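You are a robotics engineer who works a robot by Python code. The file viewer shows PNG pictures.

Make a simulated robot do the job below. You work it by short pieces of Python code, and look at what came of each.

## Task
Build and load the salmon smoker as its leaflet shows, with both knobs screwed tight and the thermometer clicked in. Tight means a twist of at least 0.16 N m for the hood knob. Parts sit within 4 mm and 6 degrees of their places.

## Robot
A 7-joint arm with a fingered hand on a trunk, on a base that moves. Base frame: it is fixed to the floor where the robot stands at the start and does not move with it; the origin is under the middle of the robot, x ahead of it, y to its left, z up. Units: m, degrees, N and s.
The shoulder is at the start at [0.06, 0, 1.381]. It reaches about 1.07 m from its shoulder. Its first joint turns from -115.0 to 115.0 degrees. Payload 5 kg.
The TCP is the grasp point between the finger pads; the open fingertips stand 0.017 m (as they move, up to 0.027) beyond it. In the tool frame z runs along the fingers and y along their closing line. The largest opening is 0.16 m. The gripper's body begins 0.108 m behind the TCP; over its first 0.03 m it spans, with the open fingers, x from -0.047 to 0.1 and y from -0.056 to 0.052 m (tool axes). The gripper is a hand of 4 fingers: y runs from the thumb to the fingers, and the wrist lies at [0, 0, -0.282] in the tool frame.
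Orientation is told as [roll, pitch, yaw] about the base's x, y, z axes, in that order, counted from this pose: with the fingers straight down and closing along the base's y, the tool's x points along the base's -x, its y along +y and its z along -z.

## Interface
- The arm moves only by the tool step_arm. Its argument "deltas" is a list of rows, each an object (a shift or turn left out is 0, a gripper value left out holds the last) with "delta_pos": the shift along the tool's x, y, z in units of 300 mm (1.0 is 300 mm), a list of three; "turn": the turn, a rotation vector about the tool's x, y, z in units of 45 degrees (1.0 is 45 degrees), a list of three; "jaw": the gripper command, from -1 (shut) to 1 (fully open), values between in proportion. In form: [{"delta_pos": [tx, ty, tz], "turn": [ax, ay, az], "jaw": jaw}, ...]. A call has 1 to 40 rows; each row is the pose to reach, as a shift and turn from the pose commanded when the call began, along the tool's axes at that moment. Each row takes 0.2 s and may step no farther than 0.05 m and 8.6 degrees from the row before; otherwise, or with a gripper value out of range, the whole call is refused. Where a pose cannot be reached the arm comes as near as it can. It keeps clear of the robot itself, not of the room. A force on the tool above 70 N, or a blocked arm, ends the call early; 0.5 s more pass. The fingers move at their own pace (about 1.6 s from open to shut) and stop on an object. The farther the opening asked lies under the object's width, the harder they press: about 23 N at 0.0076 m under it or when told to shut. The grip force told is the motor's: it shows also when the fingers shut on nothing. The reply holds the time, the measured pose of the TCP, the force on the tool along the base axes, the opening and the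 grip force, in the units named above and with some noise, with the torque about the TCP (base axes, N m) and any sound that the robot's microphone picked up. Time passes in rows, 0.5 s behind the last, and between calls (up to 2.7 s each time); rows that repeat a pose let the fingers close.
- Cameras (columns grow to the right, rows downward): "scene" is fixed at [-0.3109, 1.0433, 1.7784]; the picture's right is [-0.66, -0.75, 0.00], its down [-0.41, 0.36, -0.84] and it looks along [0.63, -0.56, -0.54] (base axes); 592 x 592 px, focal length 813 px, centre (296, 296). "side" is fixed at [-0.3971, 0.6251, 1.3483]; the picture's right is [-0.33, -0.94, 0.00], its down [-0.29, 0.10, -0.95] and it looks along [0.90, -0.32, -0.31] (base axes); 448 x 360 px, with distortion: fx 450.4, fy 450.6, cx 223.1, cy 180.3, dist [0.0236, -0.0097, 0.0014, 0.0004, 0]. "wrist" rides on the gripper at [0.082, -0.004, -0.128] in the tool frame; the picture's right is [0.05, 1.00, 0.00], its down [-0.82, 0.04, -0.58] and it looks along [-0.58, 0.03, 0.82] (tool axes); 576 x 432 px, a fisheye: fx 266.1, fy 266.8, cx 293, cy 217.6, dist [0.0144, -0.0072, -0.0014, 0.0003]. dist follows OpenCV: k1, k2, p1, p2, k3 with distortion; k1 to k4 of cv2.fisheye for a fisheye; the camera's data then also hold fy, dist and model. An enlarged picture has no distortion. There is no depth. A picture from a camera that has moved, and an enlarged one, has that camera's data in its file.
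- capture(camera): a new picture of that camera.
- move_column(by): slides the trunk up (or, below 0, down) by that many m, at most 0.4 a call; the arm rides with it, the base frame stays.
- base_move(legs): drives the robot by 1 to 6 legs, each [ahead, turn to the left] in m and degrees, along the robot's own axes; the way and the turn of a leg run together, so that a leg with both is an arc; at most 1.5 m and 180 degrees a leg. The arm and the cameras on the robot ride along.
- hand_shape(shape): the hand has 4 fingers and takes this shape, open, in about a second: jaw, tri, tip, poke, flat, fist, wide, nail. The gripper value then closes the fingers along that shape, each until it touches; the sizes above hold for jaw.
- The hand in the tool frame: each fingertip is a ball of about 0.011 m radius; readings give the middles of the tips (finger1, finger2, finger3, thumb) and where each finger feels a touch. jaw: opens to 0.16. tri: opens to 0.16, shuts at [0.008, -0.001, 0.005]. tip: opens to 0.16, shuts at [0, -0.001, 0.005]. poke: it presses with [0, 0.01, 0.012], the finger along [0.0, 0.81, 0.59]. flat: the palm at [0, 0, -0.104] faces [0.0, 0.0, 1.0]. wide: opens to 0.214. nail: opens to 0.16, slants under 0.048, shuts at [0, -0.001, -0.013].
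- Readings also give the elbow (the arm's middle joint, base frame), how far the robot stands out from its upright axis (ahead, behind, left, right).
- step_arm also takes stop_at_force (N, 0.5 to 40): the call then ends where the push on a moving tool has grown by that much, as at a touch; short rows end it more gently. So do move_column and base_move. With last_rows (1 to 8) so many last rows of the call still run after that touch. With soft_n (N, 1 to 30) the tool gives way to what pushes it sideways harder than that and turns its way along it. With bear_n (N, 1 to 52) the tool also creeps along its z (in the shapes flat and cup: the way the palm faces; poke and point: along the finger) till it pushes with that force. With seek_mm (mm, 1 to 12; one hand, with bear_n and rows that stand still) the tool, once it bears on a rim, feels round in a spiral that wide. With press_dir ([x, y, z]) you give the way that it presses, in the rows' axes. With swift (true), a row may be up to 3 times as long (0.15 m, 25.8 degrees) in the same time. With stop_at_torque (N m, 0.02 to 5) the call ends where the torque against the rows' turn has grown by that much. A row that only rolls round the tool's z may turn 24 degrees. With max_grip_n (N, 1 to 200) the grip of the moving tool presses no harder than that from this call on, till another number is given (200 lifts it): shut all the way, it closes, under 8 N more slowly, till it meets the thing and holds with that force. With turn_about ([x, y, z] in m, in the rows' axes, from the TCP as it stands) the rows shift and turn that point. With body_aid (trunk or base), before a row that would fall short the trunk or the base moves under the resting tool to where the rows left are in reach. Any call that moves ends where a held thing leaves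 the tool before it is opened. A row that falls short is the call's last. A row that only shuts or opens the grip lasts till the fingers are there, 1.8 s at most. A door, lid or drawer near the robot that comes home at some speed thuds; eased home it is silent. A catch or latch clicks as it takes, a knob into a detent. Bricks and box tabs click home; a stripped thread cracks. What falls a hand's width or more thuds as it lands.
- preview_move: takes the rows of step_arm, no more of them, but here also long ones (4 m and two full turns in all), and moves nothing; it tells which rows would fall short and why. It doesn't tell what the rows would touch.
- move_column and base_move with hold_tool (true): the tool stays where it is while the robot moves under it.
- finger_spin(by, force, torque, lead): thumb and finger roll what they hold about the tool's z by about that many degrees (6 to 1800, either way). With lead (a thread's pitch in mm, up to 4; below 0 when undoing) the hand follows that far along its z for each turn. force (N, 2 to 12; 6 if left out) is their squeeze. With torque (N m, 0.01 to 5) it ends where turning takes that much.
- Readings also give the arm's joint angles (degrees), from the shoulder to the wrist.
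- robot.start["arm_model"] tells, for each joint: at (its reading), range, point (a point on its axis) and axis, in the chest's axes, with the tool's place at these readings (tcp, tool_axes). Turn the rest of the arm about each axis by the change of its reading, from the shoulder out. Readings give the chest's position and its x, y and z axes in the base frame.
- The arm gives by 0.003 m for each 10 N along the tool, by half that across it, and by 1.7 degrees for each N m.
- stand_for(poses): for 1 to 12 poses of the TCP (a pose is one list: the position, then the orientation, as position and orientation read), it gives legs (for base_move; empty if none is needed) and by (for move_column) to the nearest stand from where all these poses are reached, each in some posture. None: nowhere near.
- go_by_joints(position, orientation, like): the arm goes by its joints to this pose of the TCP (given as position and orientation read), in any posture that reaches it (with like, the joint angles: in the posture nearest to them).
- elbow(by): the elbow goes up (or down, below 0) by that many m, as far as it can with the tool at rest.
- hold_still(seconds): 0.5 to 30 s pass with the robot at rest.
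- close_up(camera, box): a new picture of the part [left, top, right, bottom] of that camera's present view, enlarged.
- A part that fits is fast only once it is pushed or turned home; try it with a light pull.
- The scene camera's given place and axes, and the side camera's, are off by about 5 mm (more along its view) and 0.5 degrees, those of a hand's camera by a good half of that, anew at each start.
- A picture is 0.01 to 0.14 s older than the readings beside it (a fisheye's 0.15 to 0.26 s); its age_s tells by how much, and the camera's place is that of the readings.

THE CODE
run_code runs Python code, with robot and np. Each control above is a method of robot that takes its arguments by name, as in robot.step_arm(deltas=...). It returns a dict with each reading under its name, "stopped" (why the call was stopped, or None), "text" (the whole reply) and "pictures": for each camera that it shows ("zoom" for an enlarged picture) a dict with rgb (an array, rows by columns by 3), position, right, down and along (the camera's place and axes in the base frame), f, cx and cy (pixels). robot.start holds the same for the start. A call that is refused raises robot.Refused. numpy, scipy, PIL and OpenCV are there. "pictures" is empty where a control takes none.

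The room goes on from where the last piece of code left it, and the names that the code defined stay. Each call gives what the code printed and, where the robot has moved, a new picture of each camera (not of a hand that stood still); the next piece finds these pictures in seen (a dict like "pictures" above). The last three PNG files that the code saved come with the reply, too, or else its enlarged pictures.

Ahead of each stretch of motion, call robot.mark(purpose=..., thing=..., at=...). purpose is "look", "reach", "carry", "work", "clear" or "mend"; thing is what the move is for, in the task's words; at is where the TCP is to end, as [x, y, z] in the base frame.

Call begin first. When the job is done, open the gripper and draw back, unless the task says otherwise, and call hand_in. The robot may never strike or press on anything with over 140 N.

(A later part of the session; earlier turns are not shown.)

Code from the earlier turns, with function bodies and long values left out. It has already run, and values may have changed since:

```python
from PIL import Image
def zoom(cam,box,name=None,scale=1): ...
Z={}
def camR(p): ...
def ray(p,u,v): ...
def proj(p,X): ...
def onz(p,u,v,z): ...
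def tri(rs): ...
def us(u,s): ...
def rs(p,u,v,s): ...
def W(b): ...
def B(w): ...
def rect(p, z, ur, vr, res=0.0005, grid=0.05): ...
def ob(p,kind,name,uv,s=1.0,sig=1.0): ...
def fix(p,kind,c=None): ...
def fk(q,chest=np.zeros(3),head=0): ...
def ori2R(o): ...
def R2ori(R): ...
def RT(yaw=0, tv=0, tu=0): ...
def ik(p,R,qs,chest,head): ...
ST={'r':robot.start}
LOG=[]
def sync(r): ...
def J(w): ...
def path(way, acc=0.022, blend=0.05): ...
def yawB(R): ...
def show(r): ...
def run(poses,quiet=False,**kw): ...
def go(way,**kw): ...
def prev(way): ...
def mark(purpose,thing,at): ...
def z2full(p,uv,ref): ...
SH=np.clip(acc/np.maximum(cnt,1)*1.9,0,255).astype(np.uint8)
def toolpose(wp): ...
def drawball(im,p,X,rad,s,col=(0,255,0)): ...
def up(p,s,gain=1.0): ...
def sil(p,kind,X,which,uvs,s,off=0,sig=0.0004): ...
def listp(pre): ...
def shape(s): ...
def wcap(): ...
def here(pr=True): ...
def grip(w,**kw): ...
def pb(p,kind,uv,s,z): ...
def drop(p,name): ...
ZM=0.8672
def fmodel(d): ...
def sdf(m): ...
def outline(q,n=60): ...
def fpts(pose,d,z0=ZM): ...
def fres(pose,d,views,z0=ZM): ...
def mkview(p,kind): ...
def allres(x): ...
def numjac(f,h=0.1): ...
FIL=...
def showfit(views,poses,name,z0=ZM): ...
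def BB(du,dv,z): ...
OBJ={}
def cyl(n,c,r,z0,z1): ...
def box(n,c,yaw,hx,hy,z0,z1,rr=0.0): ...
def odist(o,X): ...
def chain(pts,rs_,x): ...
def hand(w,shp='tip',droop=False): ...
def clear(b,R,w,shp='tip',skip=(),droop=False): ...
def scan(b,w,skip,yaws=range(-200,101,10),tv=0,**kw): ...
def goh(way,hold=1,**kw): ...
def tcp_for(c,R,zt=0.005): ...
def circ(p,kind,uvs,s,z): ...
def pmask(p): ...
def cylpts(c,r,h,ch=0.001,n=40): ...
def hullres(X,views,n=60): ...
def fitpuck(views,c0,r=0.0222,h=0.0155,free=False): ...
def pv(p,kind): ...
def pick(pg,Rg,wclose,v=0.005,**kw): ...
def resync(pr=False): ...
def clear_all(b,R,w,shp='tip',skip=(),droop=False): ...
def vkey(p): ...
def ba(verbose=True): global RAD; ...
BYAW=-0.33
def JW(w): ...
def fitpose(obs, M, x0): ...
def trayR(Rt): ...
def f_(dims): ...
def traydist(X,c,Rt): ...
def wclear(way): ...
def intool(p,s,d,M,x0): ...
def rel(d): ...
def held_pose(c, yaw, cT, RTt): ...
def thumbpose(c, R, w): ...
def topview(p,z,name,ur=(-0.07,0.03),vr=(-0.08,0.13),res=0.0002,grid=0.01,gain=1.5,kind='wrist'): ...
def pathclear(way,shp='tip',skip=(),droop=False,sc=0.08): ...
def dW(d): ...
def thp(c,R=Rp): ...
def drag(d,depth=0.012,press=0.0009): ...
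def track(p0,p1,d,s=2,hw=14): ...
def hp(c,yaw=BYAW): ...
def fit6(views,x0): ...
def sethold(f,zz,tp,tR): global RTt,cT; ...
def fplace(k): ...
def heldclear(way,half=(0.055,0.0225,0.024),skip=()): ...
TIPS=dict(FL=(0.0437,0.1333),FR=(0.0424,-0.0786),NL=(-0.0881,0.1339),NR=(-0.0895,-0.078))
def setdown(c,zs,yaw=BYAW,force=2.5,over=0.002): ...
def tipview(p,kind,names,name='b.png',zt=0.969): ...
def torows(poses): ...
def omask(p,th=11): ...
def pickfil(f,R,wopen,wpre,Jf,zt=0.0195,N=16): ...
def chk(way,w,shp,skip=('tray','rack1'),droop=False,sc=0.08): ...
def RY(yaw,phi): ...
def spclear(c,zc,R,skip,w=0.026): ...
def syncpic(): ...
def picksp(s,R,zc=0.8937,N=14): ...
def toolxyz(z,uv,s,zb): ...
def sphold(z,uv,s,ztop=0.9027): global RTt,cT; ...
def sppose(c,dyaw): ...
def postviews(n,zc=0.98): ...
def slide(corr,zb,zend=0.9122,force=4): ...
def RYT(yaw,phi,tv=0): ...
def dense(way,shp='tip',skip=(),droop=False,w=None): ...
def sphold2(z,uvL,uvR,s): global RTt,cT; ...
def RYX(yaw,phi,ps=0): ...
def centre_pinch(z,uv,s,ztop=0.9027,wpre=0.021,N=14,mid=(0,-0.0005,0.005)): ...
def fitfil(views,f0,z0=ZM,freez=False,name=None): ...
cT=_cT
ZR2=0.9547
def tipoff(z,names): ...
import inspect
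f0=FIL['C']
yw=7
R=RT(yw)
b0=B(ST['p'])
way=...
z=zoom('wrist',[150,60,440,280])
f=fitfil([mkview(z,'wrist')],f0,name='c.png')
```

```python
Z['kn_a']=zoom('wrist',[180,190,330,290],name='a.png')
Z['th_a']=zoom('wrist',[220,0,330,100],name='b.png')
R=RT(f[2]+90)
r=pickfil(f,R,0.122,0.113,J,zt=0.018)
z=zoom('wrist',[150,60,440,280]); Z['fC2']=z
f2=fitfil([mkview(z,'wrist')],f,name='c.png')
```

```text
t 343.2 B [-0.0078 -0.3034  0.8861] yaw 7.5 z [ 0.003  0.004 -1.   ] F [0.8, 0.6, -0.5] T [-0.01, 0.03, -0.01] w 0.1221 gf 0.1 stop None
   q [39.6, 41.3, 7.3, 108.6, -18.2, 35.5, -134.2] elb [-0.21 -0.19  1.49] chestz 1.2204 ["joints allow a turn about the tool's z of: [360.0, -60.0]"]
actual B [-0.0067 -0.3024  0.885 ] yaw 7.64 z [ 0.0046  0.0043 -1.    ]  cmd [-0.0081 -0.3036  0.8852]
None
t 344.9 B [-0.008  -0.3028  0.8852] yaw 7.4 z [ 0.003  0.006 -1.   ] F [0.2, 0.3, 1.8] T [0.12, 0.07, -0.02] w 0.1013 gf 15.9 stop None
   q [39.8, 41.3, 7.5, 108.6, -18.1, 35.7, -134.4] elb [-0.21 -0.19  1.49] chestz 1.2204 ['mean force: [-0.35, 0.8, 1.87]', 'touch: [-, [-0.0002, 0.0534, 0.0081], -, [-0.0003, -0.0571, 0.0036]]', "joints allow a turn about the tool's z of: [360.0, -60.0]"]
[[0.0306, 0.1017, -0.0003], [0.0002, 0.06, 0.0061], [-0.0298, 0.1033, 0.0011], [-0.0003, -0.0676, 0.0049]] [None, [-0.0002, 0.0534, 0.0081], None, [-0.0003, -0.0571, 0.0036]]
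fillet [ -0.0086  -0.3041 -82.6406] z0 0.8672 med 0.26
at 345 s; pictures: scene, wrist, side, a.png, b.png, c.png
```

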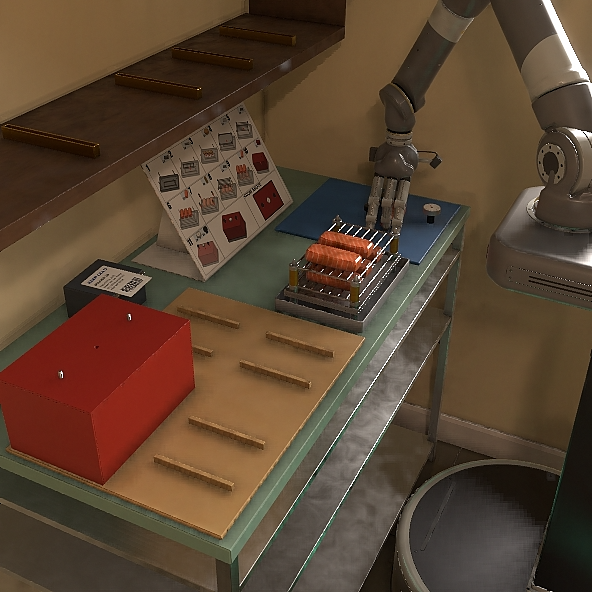

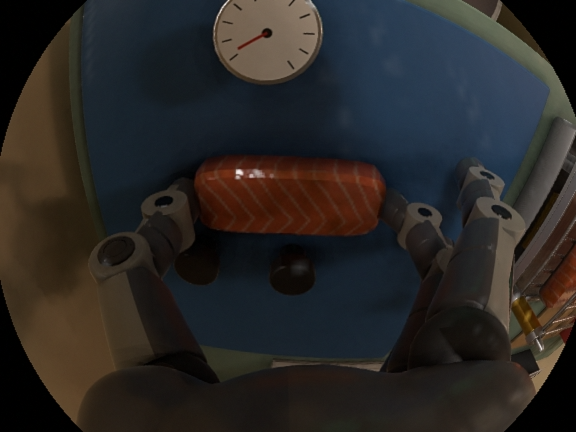

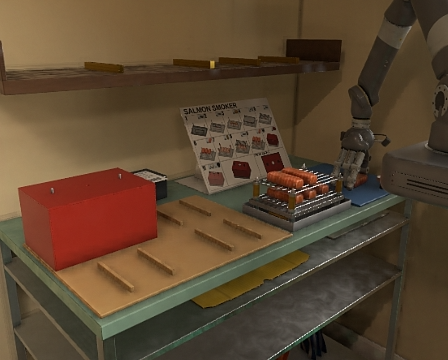

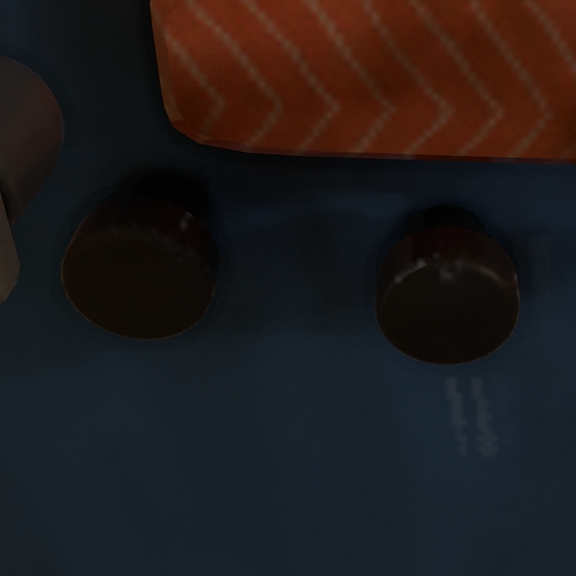

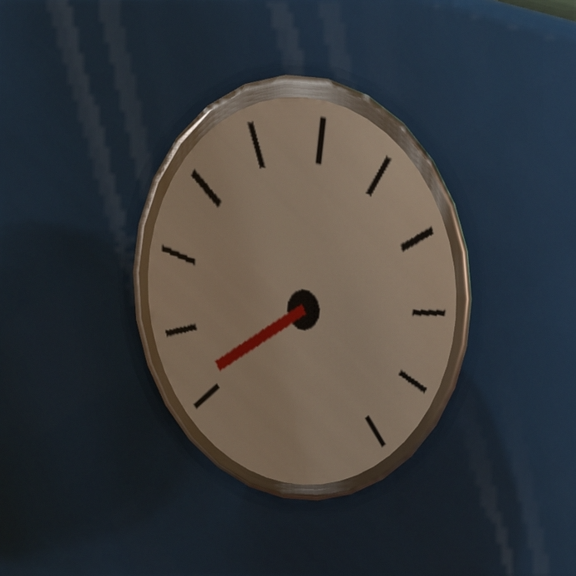

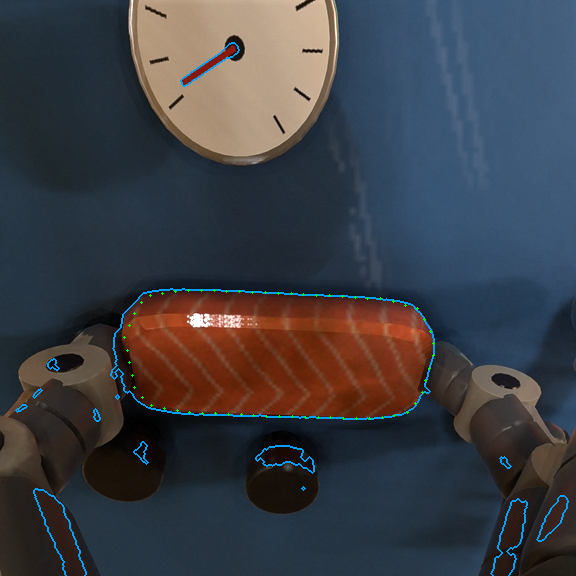

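```python
Z['kn_b']=zoom('wrist',[165,205,335,320],name='a.png')
tp,tR,p=here()
f2b=f2.copy()
# yaw of the fillet: placed along u with the hand at about -90
sethold([f2[0],f2[1],f2[2]+180],ZM,tp,tR)
c=fplace(-1); del OBJ['C']
print(yawB(hp([*c,ZR2])['R']))
b0=B(tp+tR@cT); y0=f2[2]+180
way=[dict(**hp([b0[0],b0[1],ZM+0.012],y0),v=0.012,b=0.004),dict(**hp([b0[0],b0[1]+0.005,0.975],y0-20),b=0.05,v=0.035),dict(**hp([c[0],-0.11,1.0],8),b=0.05,v=0.035),dict(**hp([c[0],c[1],0.995],BYAW),b=0.02,v=0.025),dict(**hp([*c,ZR2+0.011]),v=0.015)]
print(dense(way,'tip',w=0.108,droop=True)); heldclear(way)
print(robot.preview_move(deltas=torows(path(way)))['text'][:200], len(path(way)))
```

```text
actual B [-0.0074 -0.3024  0.8862] yaw 7.61 z [ 0.0043  0.0042 -1.    ]  cmd [-0.0081 -0.3036  0.8852]
in tool [ 0.0015 -0.0016  0.019 ]
-90.08296912966618
[('rack2', 13.3), ('kn2', 18.3), ('tipNR', 30.4), ('tipFR', 30.8)]
held clearance [('kn2', np.float64(10.7)), ('rack2', np.float64(11.2)), ('f2M', np.float64(15.6)), ('kn1', np.float64(15.7))]
every row is in reach
fingertips at the last pose, as now bent (base frame): [[0.808, 0.01, 0.984], [0.78, -0.034, 0.979], [0.832, -0.045, 0.985], [0.663, -0.083, 0.979]] 22
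at 345 s; pictures: scene, wrist, side, a.png
```

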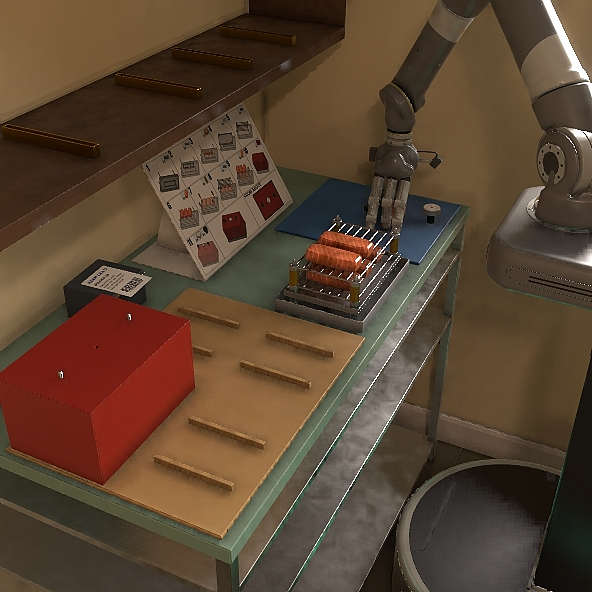

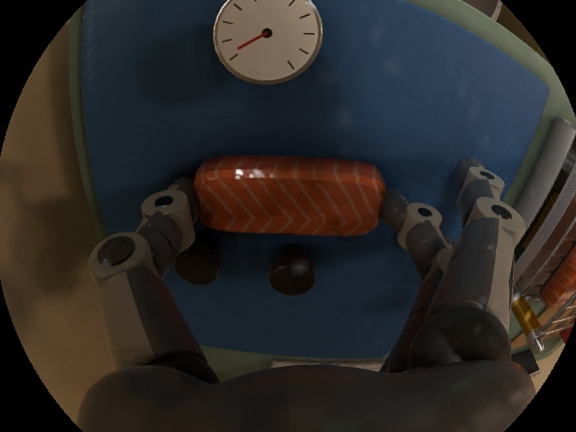

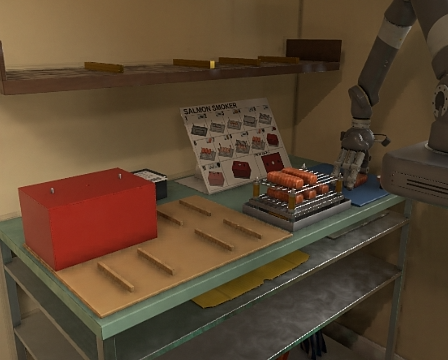

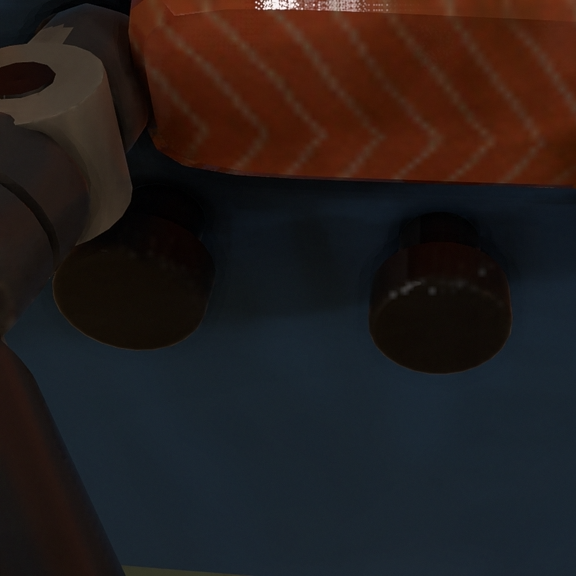

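```python
way[0]=dict(**hp([b0[0],b0[1],ZM+0.03],y0),v=0.012,b=0.008)
mark('carry','last upper fillet',hp([*c,ZR2])['p'])
r=goh(way,1)
print(r['fingertips'],r.get('touch'))
tp,tR,p=here()
z=zoom('wrist',[150,60,440,280]); Z['fC3']=z
pb_=B(tp+tR@cT); print('pred',pb_)
f3=fitfil([mkview(z,'wrist')],[pb_[0],pb_[1],BYAW],z0=pb_[2],name='c.png')
tipview(p,'wrist',list(TIPS.keys()))
```

```text
t 350.1 B [-0.0217 -0.0342  0.9852] yaw -90.0 z [ 0.005 -0.002 -1.   ] F [-0.9, 0.3, -1.4] T [0.0, -0.01, 0.01] w 0.1125 gf 16.2 stop None
   q [-4.1, 18.8, -6.9, 128.1, -5.8, 38.3, -17.0] elb [-0.27 -0.01  1.57] chestz 1.2201 ['touch: [-, [0.0007, 0.0521, 0.0063], -, [-0.0001, -0.0574, 0.0043]]', "joints allow a turn about the tool's z of: [290.0, -200.0]"]
[[0.0297, 0.0952, 0.0049], [0.0002, 0.06, 0.0061], [-0.0305, 0.098, 0.0036], [0.0, -0.0664, 0.0037]] [None, [0.0007, 0.0521, 0.0063], None, [-0.0001, -0.0574, 0.0043]]
actual B [-0.0215 -0.0334  0.9857] yaw -89.97 z [ 0.0044 -0.0035 -1.    ]  cmd [-0.0217 -0.0344  0.9847]
pred [-0.0231 -0.032   0.9667]
fillet [-0.0237 -0.0327  0.0334] z0 0.9667 med 0.85
at 350 s; pictures: scene, wrist, side, c.png, b.png
```

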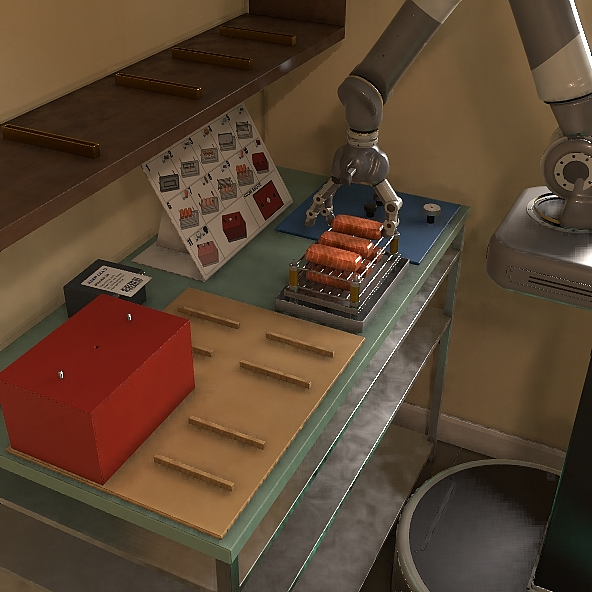

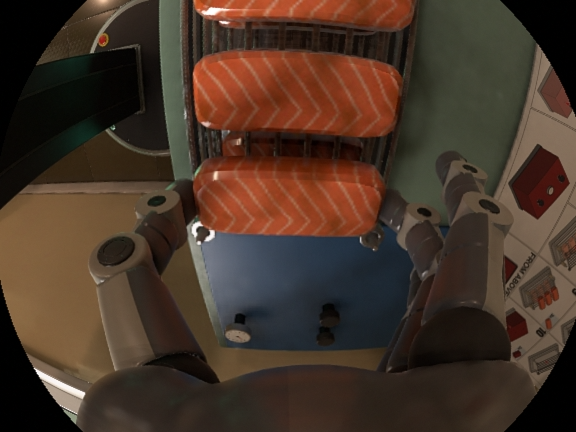

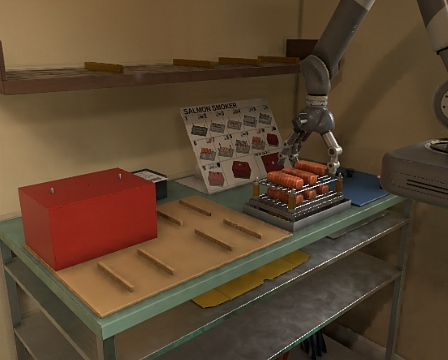

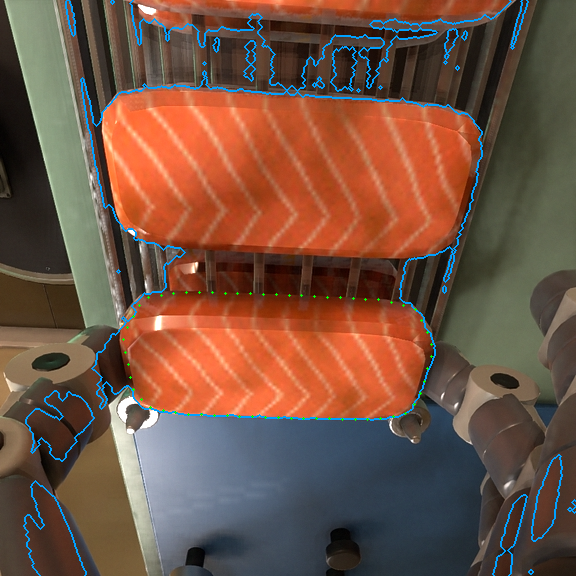

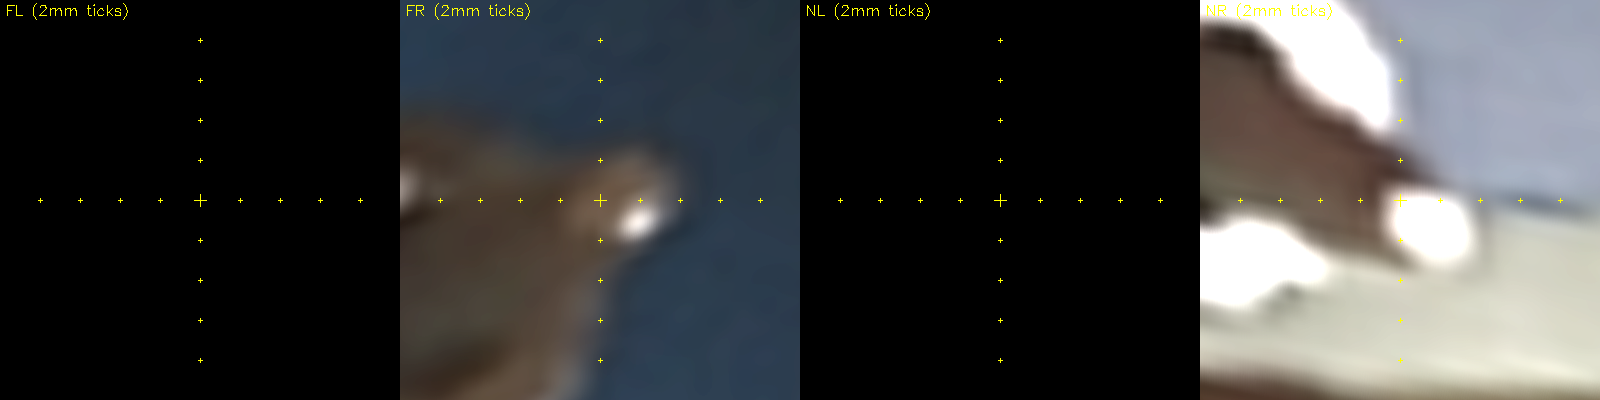

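```python
r=setdown(c+np.array([0.0005,-0.001]),ZR2)
tp,tR,p=here(False); tipview(p,'wrist',['FR','NR'])
z=zoom('wrist',[150,60,440,280],name='c.png')
```

```text
t 351.7 B [-0.0224 -0.0357  0.9744] yaw -90.0 z [ 0.009 -0.007 -1.   ] F [-0.2, -0.7, -1.6] T [-0.01, -0.01, 0.02] w 0.1119 gf 16.2 stop stopped in row 5: the force on the tool changed by as much as was asked; the commanded pose now lies on the row's line, as far along as the tool got
   q [-4.2, 20.1, -7.0, 128.5, -5.4, 35.9, -16.0] elb [-0.26 -0.01  1.57] chestz 1.22 ['touch: [-, [-0.0001, 0.0514, 0.0058], -, [0.0002, -0.0584, 0.0039]]', "joints allow a turn about the tool's z of: [290.0, -200.0]", "stopped in row 5: the force on the tool changed by as much as was asked; the commanded pose now lies on the row's line, as far along as the tool got"]
held at [-0.0238 -0.0336  0.9544] [None, [-0.0001, 0.0514, 0.0058], None, [0.0002, -0.0584, 0.0039]]
at 352 s; pictures: scene, wrist, side, b.png, c.png
```

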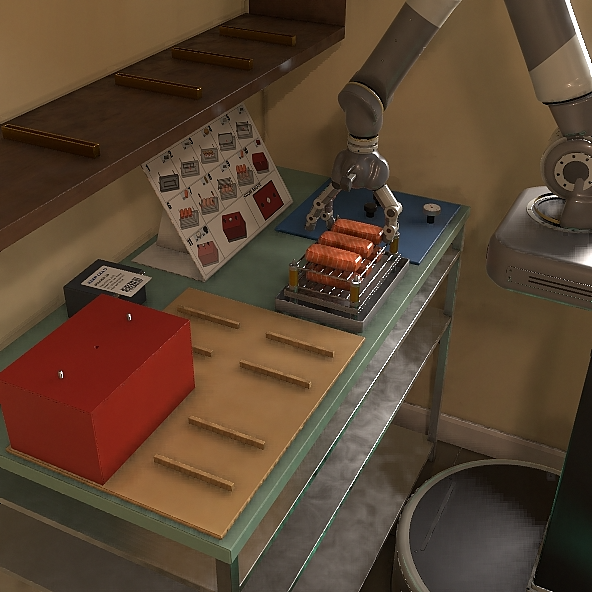

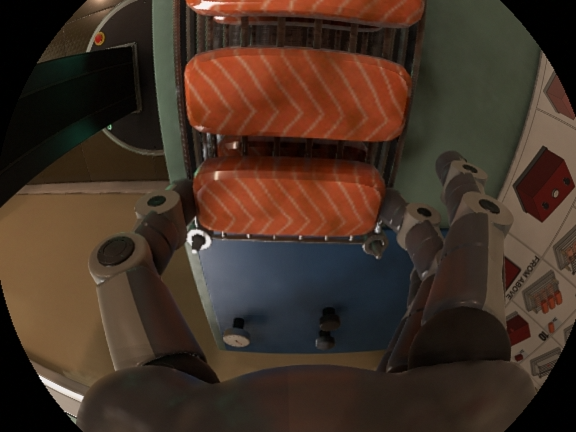

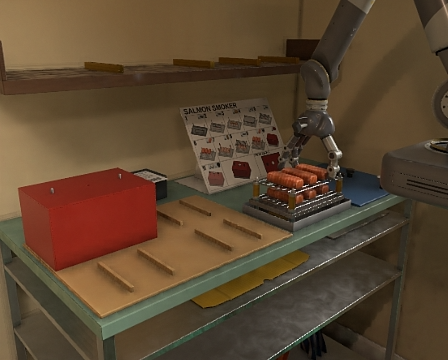

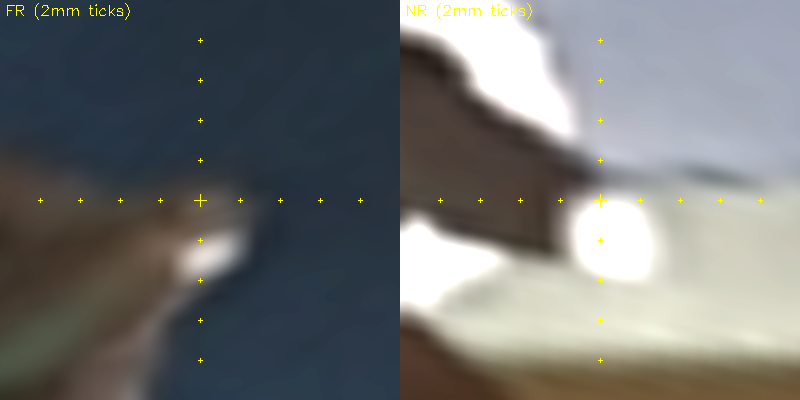

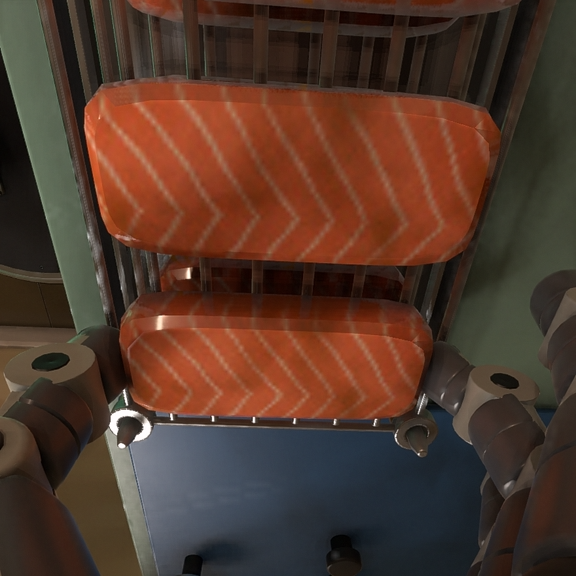

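```python
mark('clear','last upper fillet',ST['p'])
r=run([(ST['p'],ST['R'],J(0.126))]*2)
box('f2R',fplace(-1),BYAW,0.055,0.0225,ZR2,ZR2+0.024,0.008)
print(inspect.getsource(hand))
for i,r_ in enumerate(LOG):
    if r_.get('shape')=='wide': print(i,r_['clock'],r_['grip_width'],r_['gripper_force'],r_['fingertips'][1],r_['fingertips'][3],r_.get('touch'),r_['contact_force'])
```

```text
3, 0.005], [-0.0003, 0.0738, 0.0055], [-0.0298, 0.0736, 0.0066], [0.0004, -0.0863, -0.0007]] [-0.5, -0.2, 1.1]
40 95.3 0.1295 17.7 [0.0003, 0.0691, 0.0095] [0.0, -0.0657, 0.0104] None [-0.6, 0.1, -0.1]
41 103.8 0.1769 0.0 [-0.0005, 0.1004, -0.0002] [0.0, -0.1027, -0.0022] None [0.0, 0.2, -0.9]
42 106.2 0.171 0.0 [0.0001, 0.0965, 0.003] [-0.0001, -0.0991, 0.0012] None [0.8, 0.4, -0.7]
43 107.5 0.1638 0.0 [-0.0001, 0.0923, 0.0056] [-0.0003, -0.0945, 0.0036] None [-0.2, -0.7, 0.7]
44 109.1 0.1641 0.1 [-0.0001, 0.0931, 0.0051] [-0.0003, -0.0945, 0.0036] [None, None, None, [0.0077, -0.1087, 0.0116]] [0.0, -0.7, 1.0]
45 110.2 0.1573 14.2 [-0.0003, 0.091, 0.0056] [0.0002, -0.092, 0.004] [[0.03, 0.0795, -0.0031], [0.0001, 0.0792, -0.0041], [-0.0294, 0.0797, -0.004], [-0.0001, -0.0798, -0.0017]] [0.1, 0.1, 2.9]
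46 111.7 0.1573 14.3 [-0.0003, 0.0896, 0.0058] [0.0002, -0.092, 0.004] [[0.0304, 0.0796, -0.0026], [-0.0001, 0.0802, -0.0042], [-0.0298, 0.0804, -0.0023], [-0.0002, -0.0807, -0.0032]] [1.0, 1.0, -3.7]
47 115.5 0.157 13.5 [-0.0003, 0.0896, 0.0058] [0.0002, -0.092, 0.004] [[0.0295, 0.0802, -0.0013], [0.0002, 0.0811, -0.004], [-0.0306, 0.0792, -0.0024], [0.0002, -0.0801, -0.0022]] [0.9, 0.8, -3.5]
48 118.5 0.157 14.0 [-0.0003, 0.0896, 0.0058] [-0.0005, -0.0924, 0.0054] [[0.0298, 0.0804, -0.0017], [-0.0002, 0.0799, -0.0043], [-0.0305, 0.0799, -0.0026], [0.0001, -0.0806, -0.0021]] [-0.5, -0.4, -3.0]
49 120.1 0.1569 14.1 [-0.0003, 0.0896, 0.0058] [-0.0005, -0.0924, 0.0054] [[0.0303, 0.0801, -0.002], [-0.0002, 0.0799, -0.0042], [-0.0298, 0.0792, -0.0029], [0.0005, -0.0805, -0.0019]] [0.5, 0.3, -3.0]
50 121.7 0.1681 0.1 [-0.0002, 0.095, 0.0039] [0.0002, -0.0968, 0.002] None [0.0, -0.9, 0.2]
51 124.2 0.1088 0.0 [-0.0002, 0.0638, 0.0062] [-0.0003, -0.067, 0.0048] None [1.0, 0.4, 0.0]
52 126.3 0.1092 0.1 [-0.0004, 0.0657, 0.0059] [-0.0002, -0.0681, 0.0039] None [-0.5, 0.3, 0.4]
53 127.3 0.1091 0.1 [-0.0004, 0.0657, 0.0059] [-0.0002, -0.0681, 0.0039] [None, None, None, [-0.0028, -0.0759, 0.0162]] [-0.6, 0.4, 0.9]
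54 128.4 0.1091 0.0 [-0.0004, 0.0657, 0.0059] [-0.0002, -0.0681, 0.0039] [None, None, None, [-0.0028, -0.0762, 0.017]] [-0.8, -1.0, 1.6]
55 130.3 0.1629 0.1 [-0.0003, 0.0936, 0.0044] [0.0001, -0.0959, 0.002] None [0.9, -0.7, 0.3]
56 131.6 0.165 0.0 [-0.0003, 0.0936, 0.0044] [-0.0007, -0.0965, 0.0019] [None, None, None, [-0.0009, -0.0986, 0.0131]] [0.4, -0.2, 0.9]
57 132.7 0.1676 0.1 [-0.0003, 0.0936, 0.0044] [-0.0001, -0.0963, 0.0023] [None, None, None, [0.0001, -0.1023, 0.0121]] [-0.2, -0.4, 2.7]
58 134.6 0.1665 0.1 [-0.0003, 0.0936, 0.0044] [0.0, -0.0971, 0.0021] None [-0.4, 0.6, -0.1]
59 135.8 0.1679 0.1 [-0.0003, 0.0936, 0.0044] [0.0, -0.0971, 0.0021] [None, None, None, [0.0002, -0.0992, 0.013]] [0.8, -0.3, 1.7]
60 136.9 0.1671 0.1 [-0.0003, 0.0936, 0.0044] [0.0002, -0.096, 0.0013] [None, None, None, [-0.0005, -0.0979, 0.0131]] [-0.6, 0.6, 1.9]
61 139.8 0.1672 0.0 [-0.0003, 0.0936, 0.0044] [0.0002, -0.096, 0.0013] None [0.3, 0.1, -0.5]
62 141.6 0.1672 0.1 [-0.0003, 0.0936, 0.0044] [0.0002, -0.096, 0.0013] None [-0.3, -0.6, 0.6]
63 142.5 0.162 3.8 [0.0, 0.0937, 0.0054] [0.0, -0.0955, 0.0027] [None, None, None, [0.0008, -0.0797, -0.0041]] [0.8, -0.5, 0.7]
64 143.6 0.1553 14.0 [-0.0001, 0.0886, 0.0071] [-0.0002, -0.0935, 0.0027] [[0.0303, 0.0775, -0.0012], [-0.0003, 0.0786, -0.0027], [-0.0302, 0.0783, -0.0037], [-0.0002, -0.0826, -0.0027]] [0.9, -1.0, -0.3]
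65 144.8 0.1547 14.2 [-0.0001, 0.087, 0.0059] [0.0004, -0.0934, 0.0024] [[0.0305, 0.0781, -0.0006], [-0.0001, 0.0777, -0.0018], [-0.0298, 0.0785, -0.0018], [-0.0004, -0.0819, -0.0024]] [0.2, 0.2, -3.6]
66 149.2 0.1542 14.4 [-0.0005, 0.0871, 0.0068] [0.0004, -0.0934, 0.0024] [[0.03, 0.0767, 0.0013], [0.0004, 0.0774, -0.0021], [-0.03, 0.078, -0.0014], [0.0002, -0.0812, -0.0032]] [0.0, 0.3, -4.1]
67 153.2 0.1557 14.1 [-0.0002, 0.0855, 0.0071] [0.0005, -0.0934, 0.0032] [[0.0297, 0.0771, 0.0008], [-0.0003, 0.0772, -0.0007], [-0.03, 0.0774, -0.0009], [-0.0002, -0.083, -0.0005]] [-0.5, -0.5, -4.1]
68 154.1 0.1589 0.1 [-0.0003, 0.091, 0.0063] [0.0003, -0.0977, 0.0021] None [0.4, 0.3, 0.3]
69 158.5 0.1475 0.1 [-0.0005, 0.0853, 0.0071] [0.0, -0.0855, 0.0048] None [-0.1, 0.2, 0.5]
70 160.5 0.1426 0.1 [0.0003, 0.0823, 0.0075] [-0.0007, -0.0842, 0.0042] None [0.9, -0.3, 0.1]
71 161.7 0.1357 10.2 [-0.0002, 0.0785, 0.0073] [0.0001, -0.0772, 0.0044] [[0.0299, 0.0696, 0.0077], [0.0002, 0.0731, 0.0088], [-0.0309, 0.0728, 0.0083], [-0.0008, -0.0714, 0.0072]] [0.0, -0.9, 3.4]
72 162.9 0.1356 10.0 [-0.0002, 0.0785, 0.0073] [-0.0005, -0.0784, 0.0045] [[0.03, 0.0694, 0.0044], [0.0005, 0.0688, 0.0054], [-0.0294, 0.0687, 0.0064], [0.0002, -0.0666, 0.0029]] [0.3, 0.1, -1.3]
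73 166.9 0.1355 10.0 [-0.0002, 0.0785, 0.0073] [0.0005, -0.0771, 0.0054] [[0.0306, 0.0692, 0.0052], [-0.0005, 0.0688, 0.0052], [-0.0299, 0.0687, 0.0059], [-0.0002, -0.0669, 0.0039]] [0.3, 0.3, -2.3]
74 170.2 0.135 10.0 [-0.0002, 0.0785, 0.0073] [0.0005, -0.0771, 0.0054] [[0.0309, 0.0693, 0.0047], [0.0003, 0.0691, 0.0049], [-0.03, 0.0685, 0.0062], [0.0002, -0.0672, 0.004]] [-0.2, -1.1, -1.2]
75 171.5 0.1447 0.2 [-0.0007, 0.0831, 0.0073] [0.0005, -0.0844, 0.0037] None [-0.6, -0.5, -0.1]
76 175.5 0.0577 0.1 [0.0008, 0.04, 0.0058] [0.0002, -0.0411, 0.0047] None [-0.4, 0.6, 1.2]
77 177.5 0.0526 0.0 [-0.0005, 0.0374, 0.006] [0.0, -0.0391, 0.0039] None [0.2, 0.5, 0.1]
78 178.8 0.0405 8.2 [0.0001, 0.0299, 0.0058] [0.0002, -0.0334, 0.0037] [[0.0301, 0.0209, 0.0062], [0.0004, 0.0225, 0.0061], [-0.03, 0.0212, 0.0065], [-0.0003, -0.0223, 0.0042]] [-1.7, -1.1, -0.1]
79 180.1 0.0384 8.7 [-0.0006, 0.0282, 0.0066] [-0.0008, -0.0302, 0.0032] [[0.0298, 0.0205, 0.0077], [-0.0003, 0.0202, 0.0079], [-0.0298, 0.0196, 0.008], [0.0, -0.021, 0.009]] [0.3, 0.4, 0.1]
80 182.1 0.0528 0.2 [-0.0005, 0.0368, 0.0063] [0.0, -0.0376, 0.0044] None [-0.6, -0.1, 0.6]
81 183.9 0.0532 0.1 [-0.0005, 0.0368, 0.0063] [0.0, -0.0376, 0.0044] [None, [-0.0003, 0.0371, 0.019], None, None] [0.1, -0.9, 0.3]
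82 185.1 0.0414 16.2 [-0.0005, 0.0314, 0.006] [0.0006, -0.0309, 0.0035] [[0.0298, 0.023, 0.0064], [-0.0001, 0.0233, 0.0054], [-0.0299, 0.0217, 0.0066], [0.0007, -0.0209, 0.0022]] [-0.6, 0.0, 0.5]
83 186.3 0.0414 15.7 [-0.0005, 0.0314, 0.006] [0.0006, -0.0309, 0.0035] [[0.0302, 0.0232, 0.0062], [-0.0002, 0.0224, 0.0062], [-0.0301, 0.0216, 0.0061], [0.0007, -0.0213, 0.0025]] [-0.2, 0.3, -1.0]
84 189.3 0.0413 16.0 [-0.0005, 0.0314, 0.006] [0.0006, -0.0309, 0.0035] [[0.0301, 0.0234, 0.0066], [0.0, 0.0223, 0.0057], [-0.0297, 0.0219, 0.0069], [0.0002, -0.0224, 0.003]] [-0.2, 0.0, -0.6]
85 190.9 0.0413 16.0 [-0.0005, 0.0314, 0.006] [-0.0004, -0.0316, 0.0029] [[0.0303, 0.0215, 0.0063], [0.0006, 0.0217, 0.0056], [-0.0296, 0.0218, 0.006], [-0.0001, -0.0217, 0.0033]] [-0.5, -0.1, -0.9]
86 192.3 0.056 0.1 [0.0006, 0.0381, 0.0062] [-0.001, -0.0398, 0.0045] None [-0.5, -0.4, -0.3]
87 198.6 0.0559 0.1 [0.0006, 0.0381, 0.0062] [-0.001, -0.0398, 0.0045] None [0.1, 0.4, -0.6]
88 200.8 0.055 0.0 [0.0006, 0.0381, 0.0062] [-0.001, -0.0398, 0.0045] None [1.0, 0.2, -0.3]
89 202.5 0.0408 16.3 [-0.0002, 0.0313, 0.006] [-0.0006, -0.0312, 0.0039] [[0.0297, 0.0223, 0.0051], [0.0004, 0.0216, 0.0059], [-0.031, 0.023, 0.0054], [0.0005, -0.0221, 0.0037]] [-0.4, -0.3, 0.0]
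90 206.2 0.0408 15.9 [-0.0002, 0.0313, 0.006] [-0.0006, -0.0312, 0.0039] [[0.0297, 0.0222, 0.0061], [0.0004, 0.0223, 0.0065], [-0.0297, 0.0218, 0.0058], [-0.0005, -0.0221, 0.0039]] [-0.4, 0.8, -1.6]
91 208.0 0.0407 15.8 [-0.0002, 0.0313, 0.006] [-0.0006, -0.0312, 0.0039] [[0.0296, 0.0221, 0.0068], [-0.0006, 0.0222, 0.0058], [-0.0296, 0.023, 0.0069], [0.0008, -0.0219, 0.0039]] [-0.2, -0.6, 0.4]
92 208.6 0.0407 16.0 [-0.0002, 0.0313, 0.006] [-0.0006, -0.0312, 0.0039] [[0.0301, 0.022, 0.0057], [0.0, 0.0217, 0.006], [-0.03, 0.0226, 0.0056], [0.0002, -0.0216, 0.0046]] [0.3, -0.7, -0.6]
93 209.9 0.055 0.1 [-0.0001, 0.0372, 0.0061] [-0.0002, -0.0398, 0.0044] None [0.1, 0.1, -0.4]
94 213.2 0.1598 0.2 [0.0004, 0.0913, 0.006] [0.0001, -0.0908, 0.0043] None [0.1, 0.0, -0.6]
at 353 s; pictures: scene, wrist, side
```

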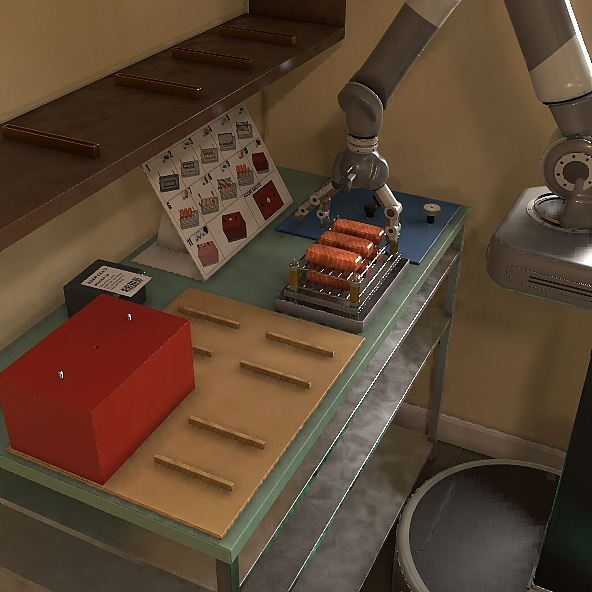

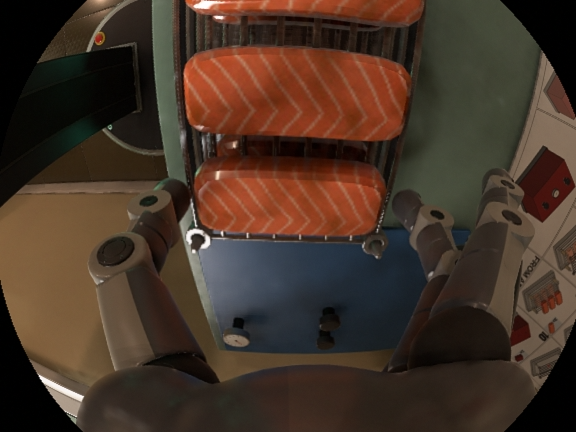

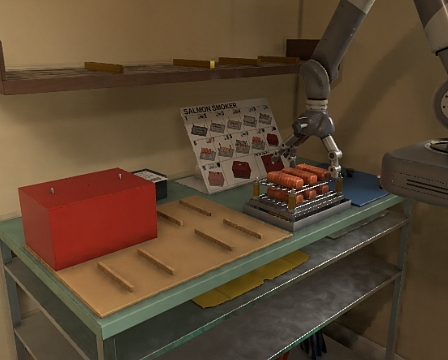

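```python
Z['hood_sc']=zoom('scene',[0,280,215,495],name='a.png')
Z['hood_si']=zoom('side',[5,150,175,286],name='b.png')
Z['leaf_end']=zoom('scene',[185,150,295,280],name='c.png')
```

```text
at 353 s; pictures: a.png, b.png, c.png
```

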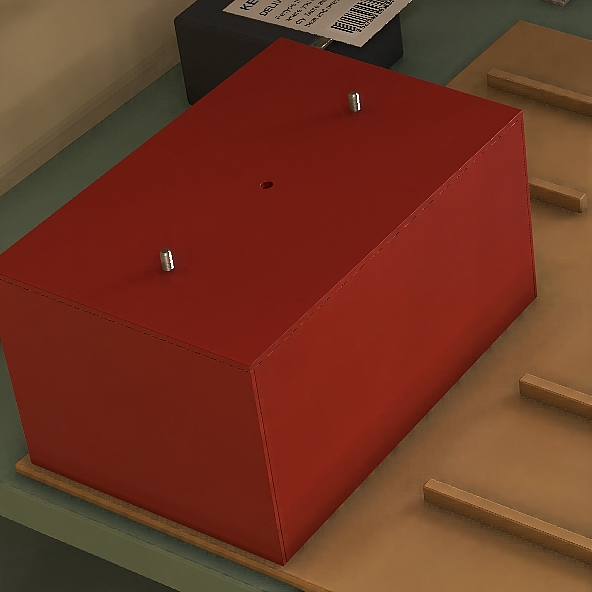

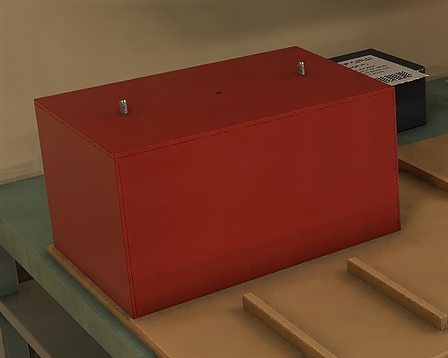

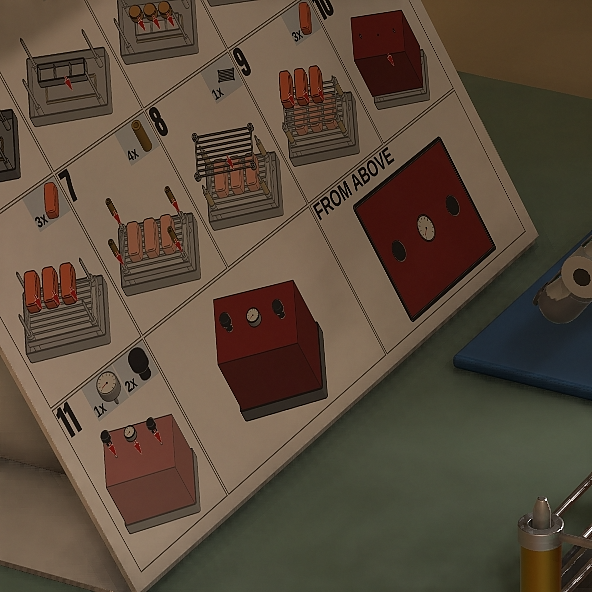

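```python
z1=zoom('wrist',[490,130,576,240],name='a.png')
z2=zoom('wrist',[480,230,576,350],name='b.png')
print(type(SH), getattr(SH,'shape',None))
try:
    Image.fromarray(SH).save('c.png')
except Exception as e: print(e)
```

```text
<class 'numpy.ndarray'> (1550, 2400, 3)
at 353 s; pictures: a.png, b.png
```

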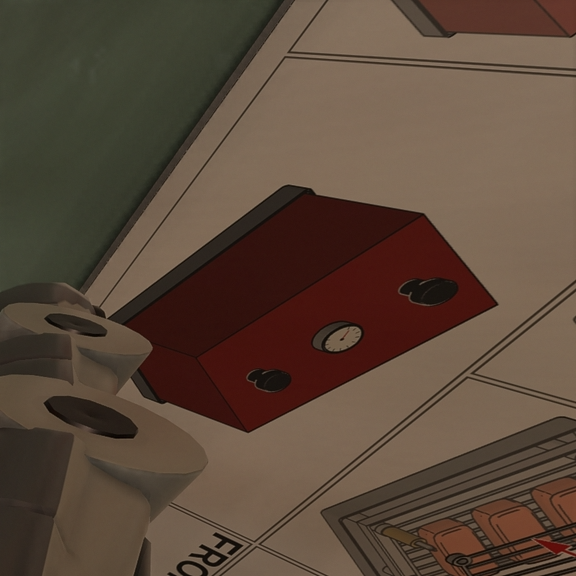

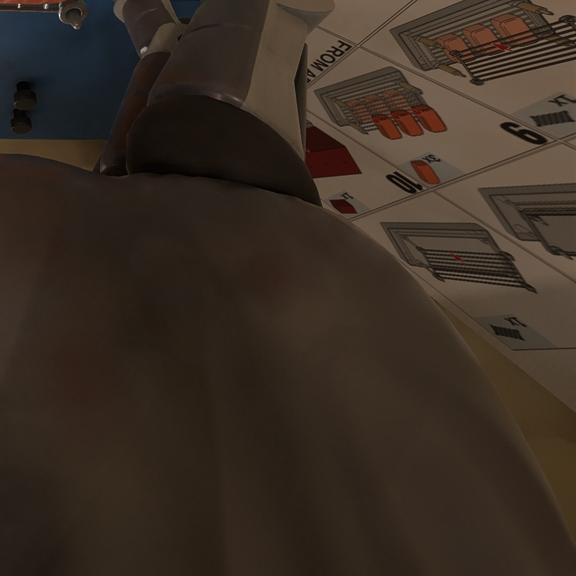

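```python
im=SH if SH.dtype==np.uint8 else np.clip(SH,0,255).astype(np.uint8)
Image.fromarray(im).resize((1600,1033)).save('c.png')
```

```text
at 353 s; pictures: c.png
```

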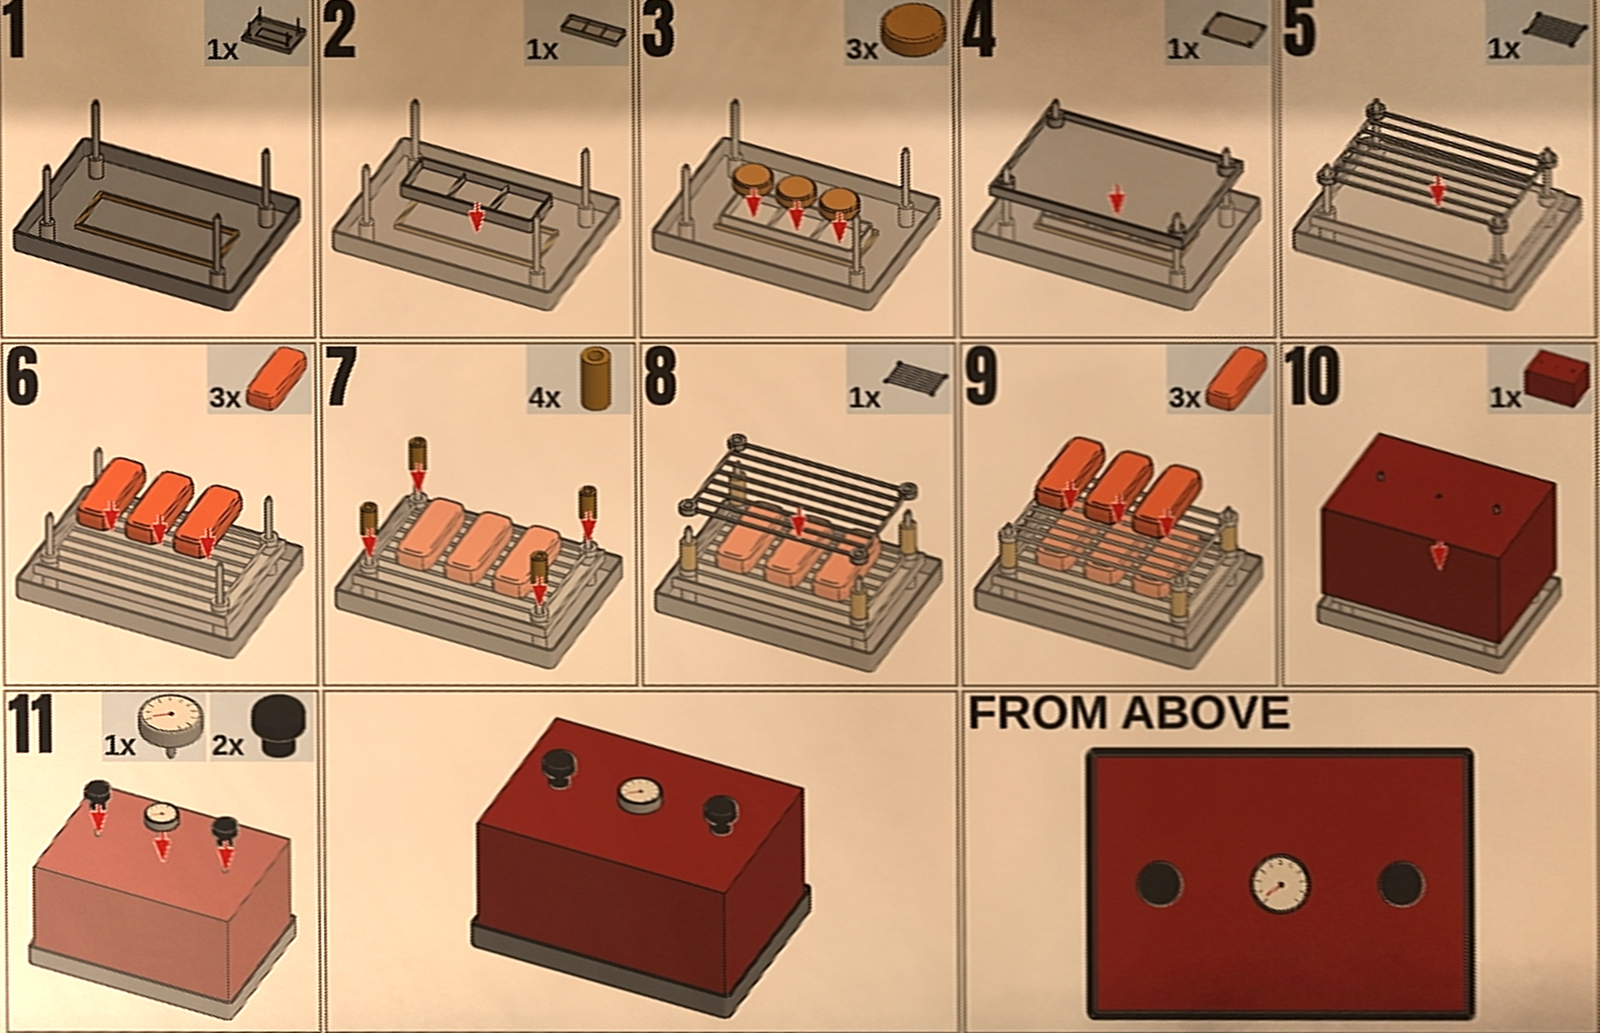

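```python
am=robot.start['arm_model']; print(am)
r=LOG[-1]; print(r['chest position'],r['chest axes'],B(np.array(r['chest position'])))
```

```text
{'at': [89.54, 47.04, 42.93, 89.17, -54.65, 68.37, -145.07], 'range': [[-112.0, 112.0], [-18.0, 155.0], [-147.0, 147.0], [2.0, 147.0], [-164.0, 164.0], [-164.0, 164.0], [-172.0, 172.0]], 'point': [[0.06, 0.0002, -0.0999], [0.06, 0.0002, 0.0001], [0.0606, -0.0847, 0.0792], [0.0893, -0.3024, 0.2426], [0.1754, -0.3945, 0.2037], [0.3585, -0.5292, 0.0632], [0.3586, -0.5293, -0.0068]], 'axis': [[0.0, -0.0001, -1.0], [1.0, 0.0081, 0.0], [0.0059, -0.7317, 0.6816], [0.7284, 0.4702, 0.4984], [0.6851, -0.5041, -0.5258], [0.7104, 0.4951, -0.5002], [0.0006, -0.0009, -1.0]], 'slides': [False, False, False, False, False, False, False], 'tcp': [0.3587, -0.5295, -0.2186], 'tool_axes': [[-1.0, 0.0005, -0.0006], [0.0005, 1.0, -0.0009], [0.0006, -0.0009, -1.0]]}
[0.2805, -0.2123, 1.2201] [[0.9315, 0.3638, -0.0001], [-0.3638, 0.9315, -0.0001], [0.0, 0.0001, 1.0]] [-0.4918 -0.0074  1.2201]
at 353 s; pictures: none, as the robot has not moved
```

```python
zs=zoom('scene',[290,60,430,260],name='a.png'); zi=zoom('side',[255,40,365,180],name='b.png')
tp,tR,p=here(False)
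for nm,z in (('scene',zs),('side',zi)):
    q=fix(z,nm); print(nm,B(np.array(q['position'])),z['rgb'].shape,q['f'])
    for d in (0,0.108,0.167,0.212,0.282):
        X=tp-tR[:,2]*d; print(d,proj(q,X), 'mm/px',1000*np.dot(X-np.array(q['position']),q['along'])/q['f'])
```

```text
scene [-0.5568  1.3734  1.7764] (592, 592, 3) 2407.2
0 [[289.6562 498.4004]] mm/px 0.7054820029819495
0.108 [[297.6685 359.0594]] mm/px 0.6805915756430523
0.167 [[302.2982 278.5455]] mm/px 0.6669940273745805
0.212 [[305.9583 214.895 ]] mm/px 0.6566230159833734
0.282 [[311.8872 111.7859]] mm/px 0.640490331597051
side [-0.7976  1.0275  1.3511] (358, 448, 3) 1155.0
0 [[230.1456 331.5397]] mm/px 1.163512029450598
0.108 [[236.2117 240.4972]] mm/px 1.1338092597583072
0.167 [[239.6618 188.7169]] mm/px 1.1175827466856667
0.212 [[242.3613 148.2015]] mm/px 1.1052065926472125
0.282 [[246.6828  83.3419]] mm/px 1.085954797476283
at 353 s; pictures: a.png, b.png
```

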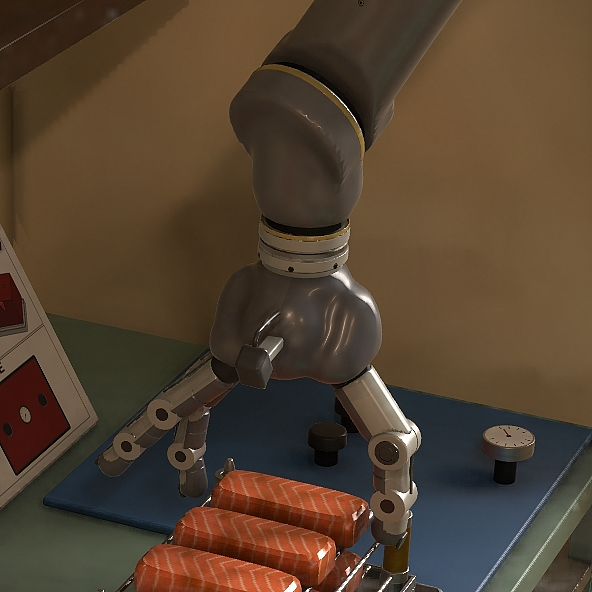

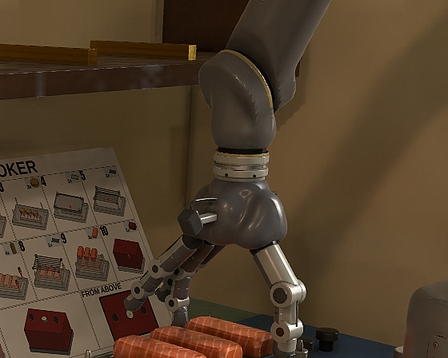

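```python
zb=zoom('scene',[0,240,400,560])
topview(fix(zb,'scene'),0.880,'a.png',(-0.18,0.36),(0.1,0.8),0.0007)
zsh=zoom('scene',[0,0,360,260],name='b.png'); zsh2=zoom('side',[0,20,350,130],name='c.png',scale=2)
print(zsh['rgb'].shape,zsh2['rgb'].shape)
```

```text
(592, 592, 3) (358, 448, 3)
at 353 s; pictures: a.png, b.png, c.png
```

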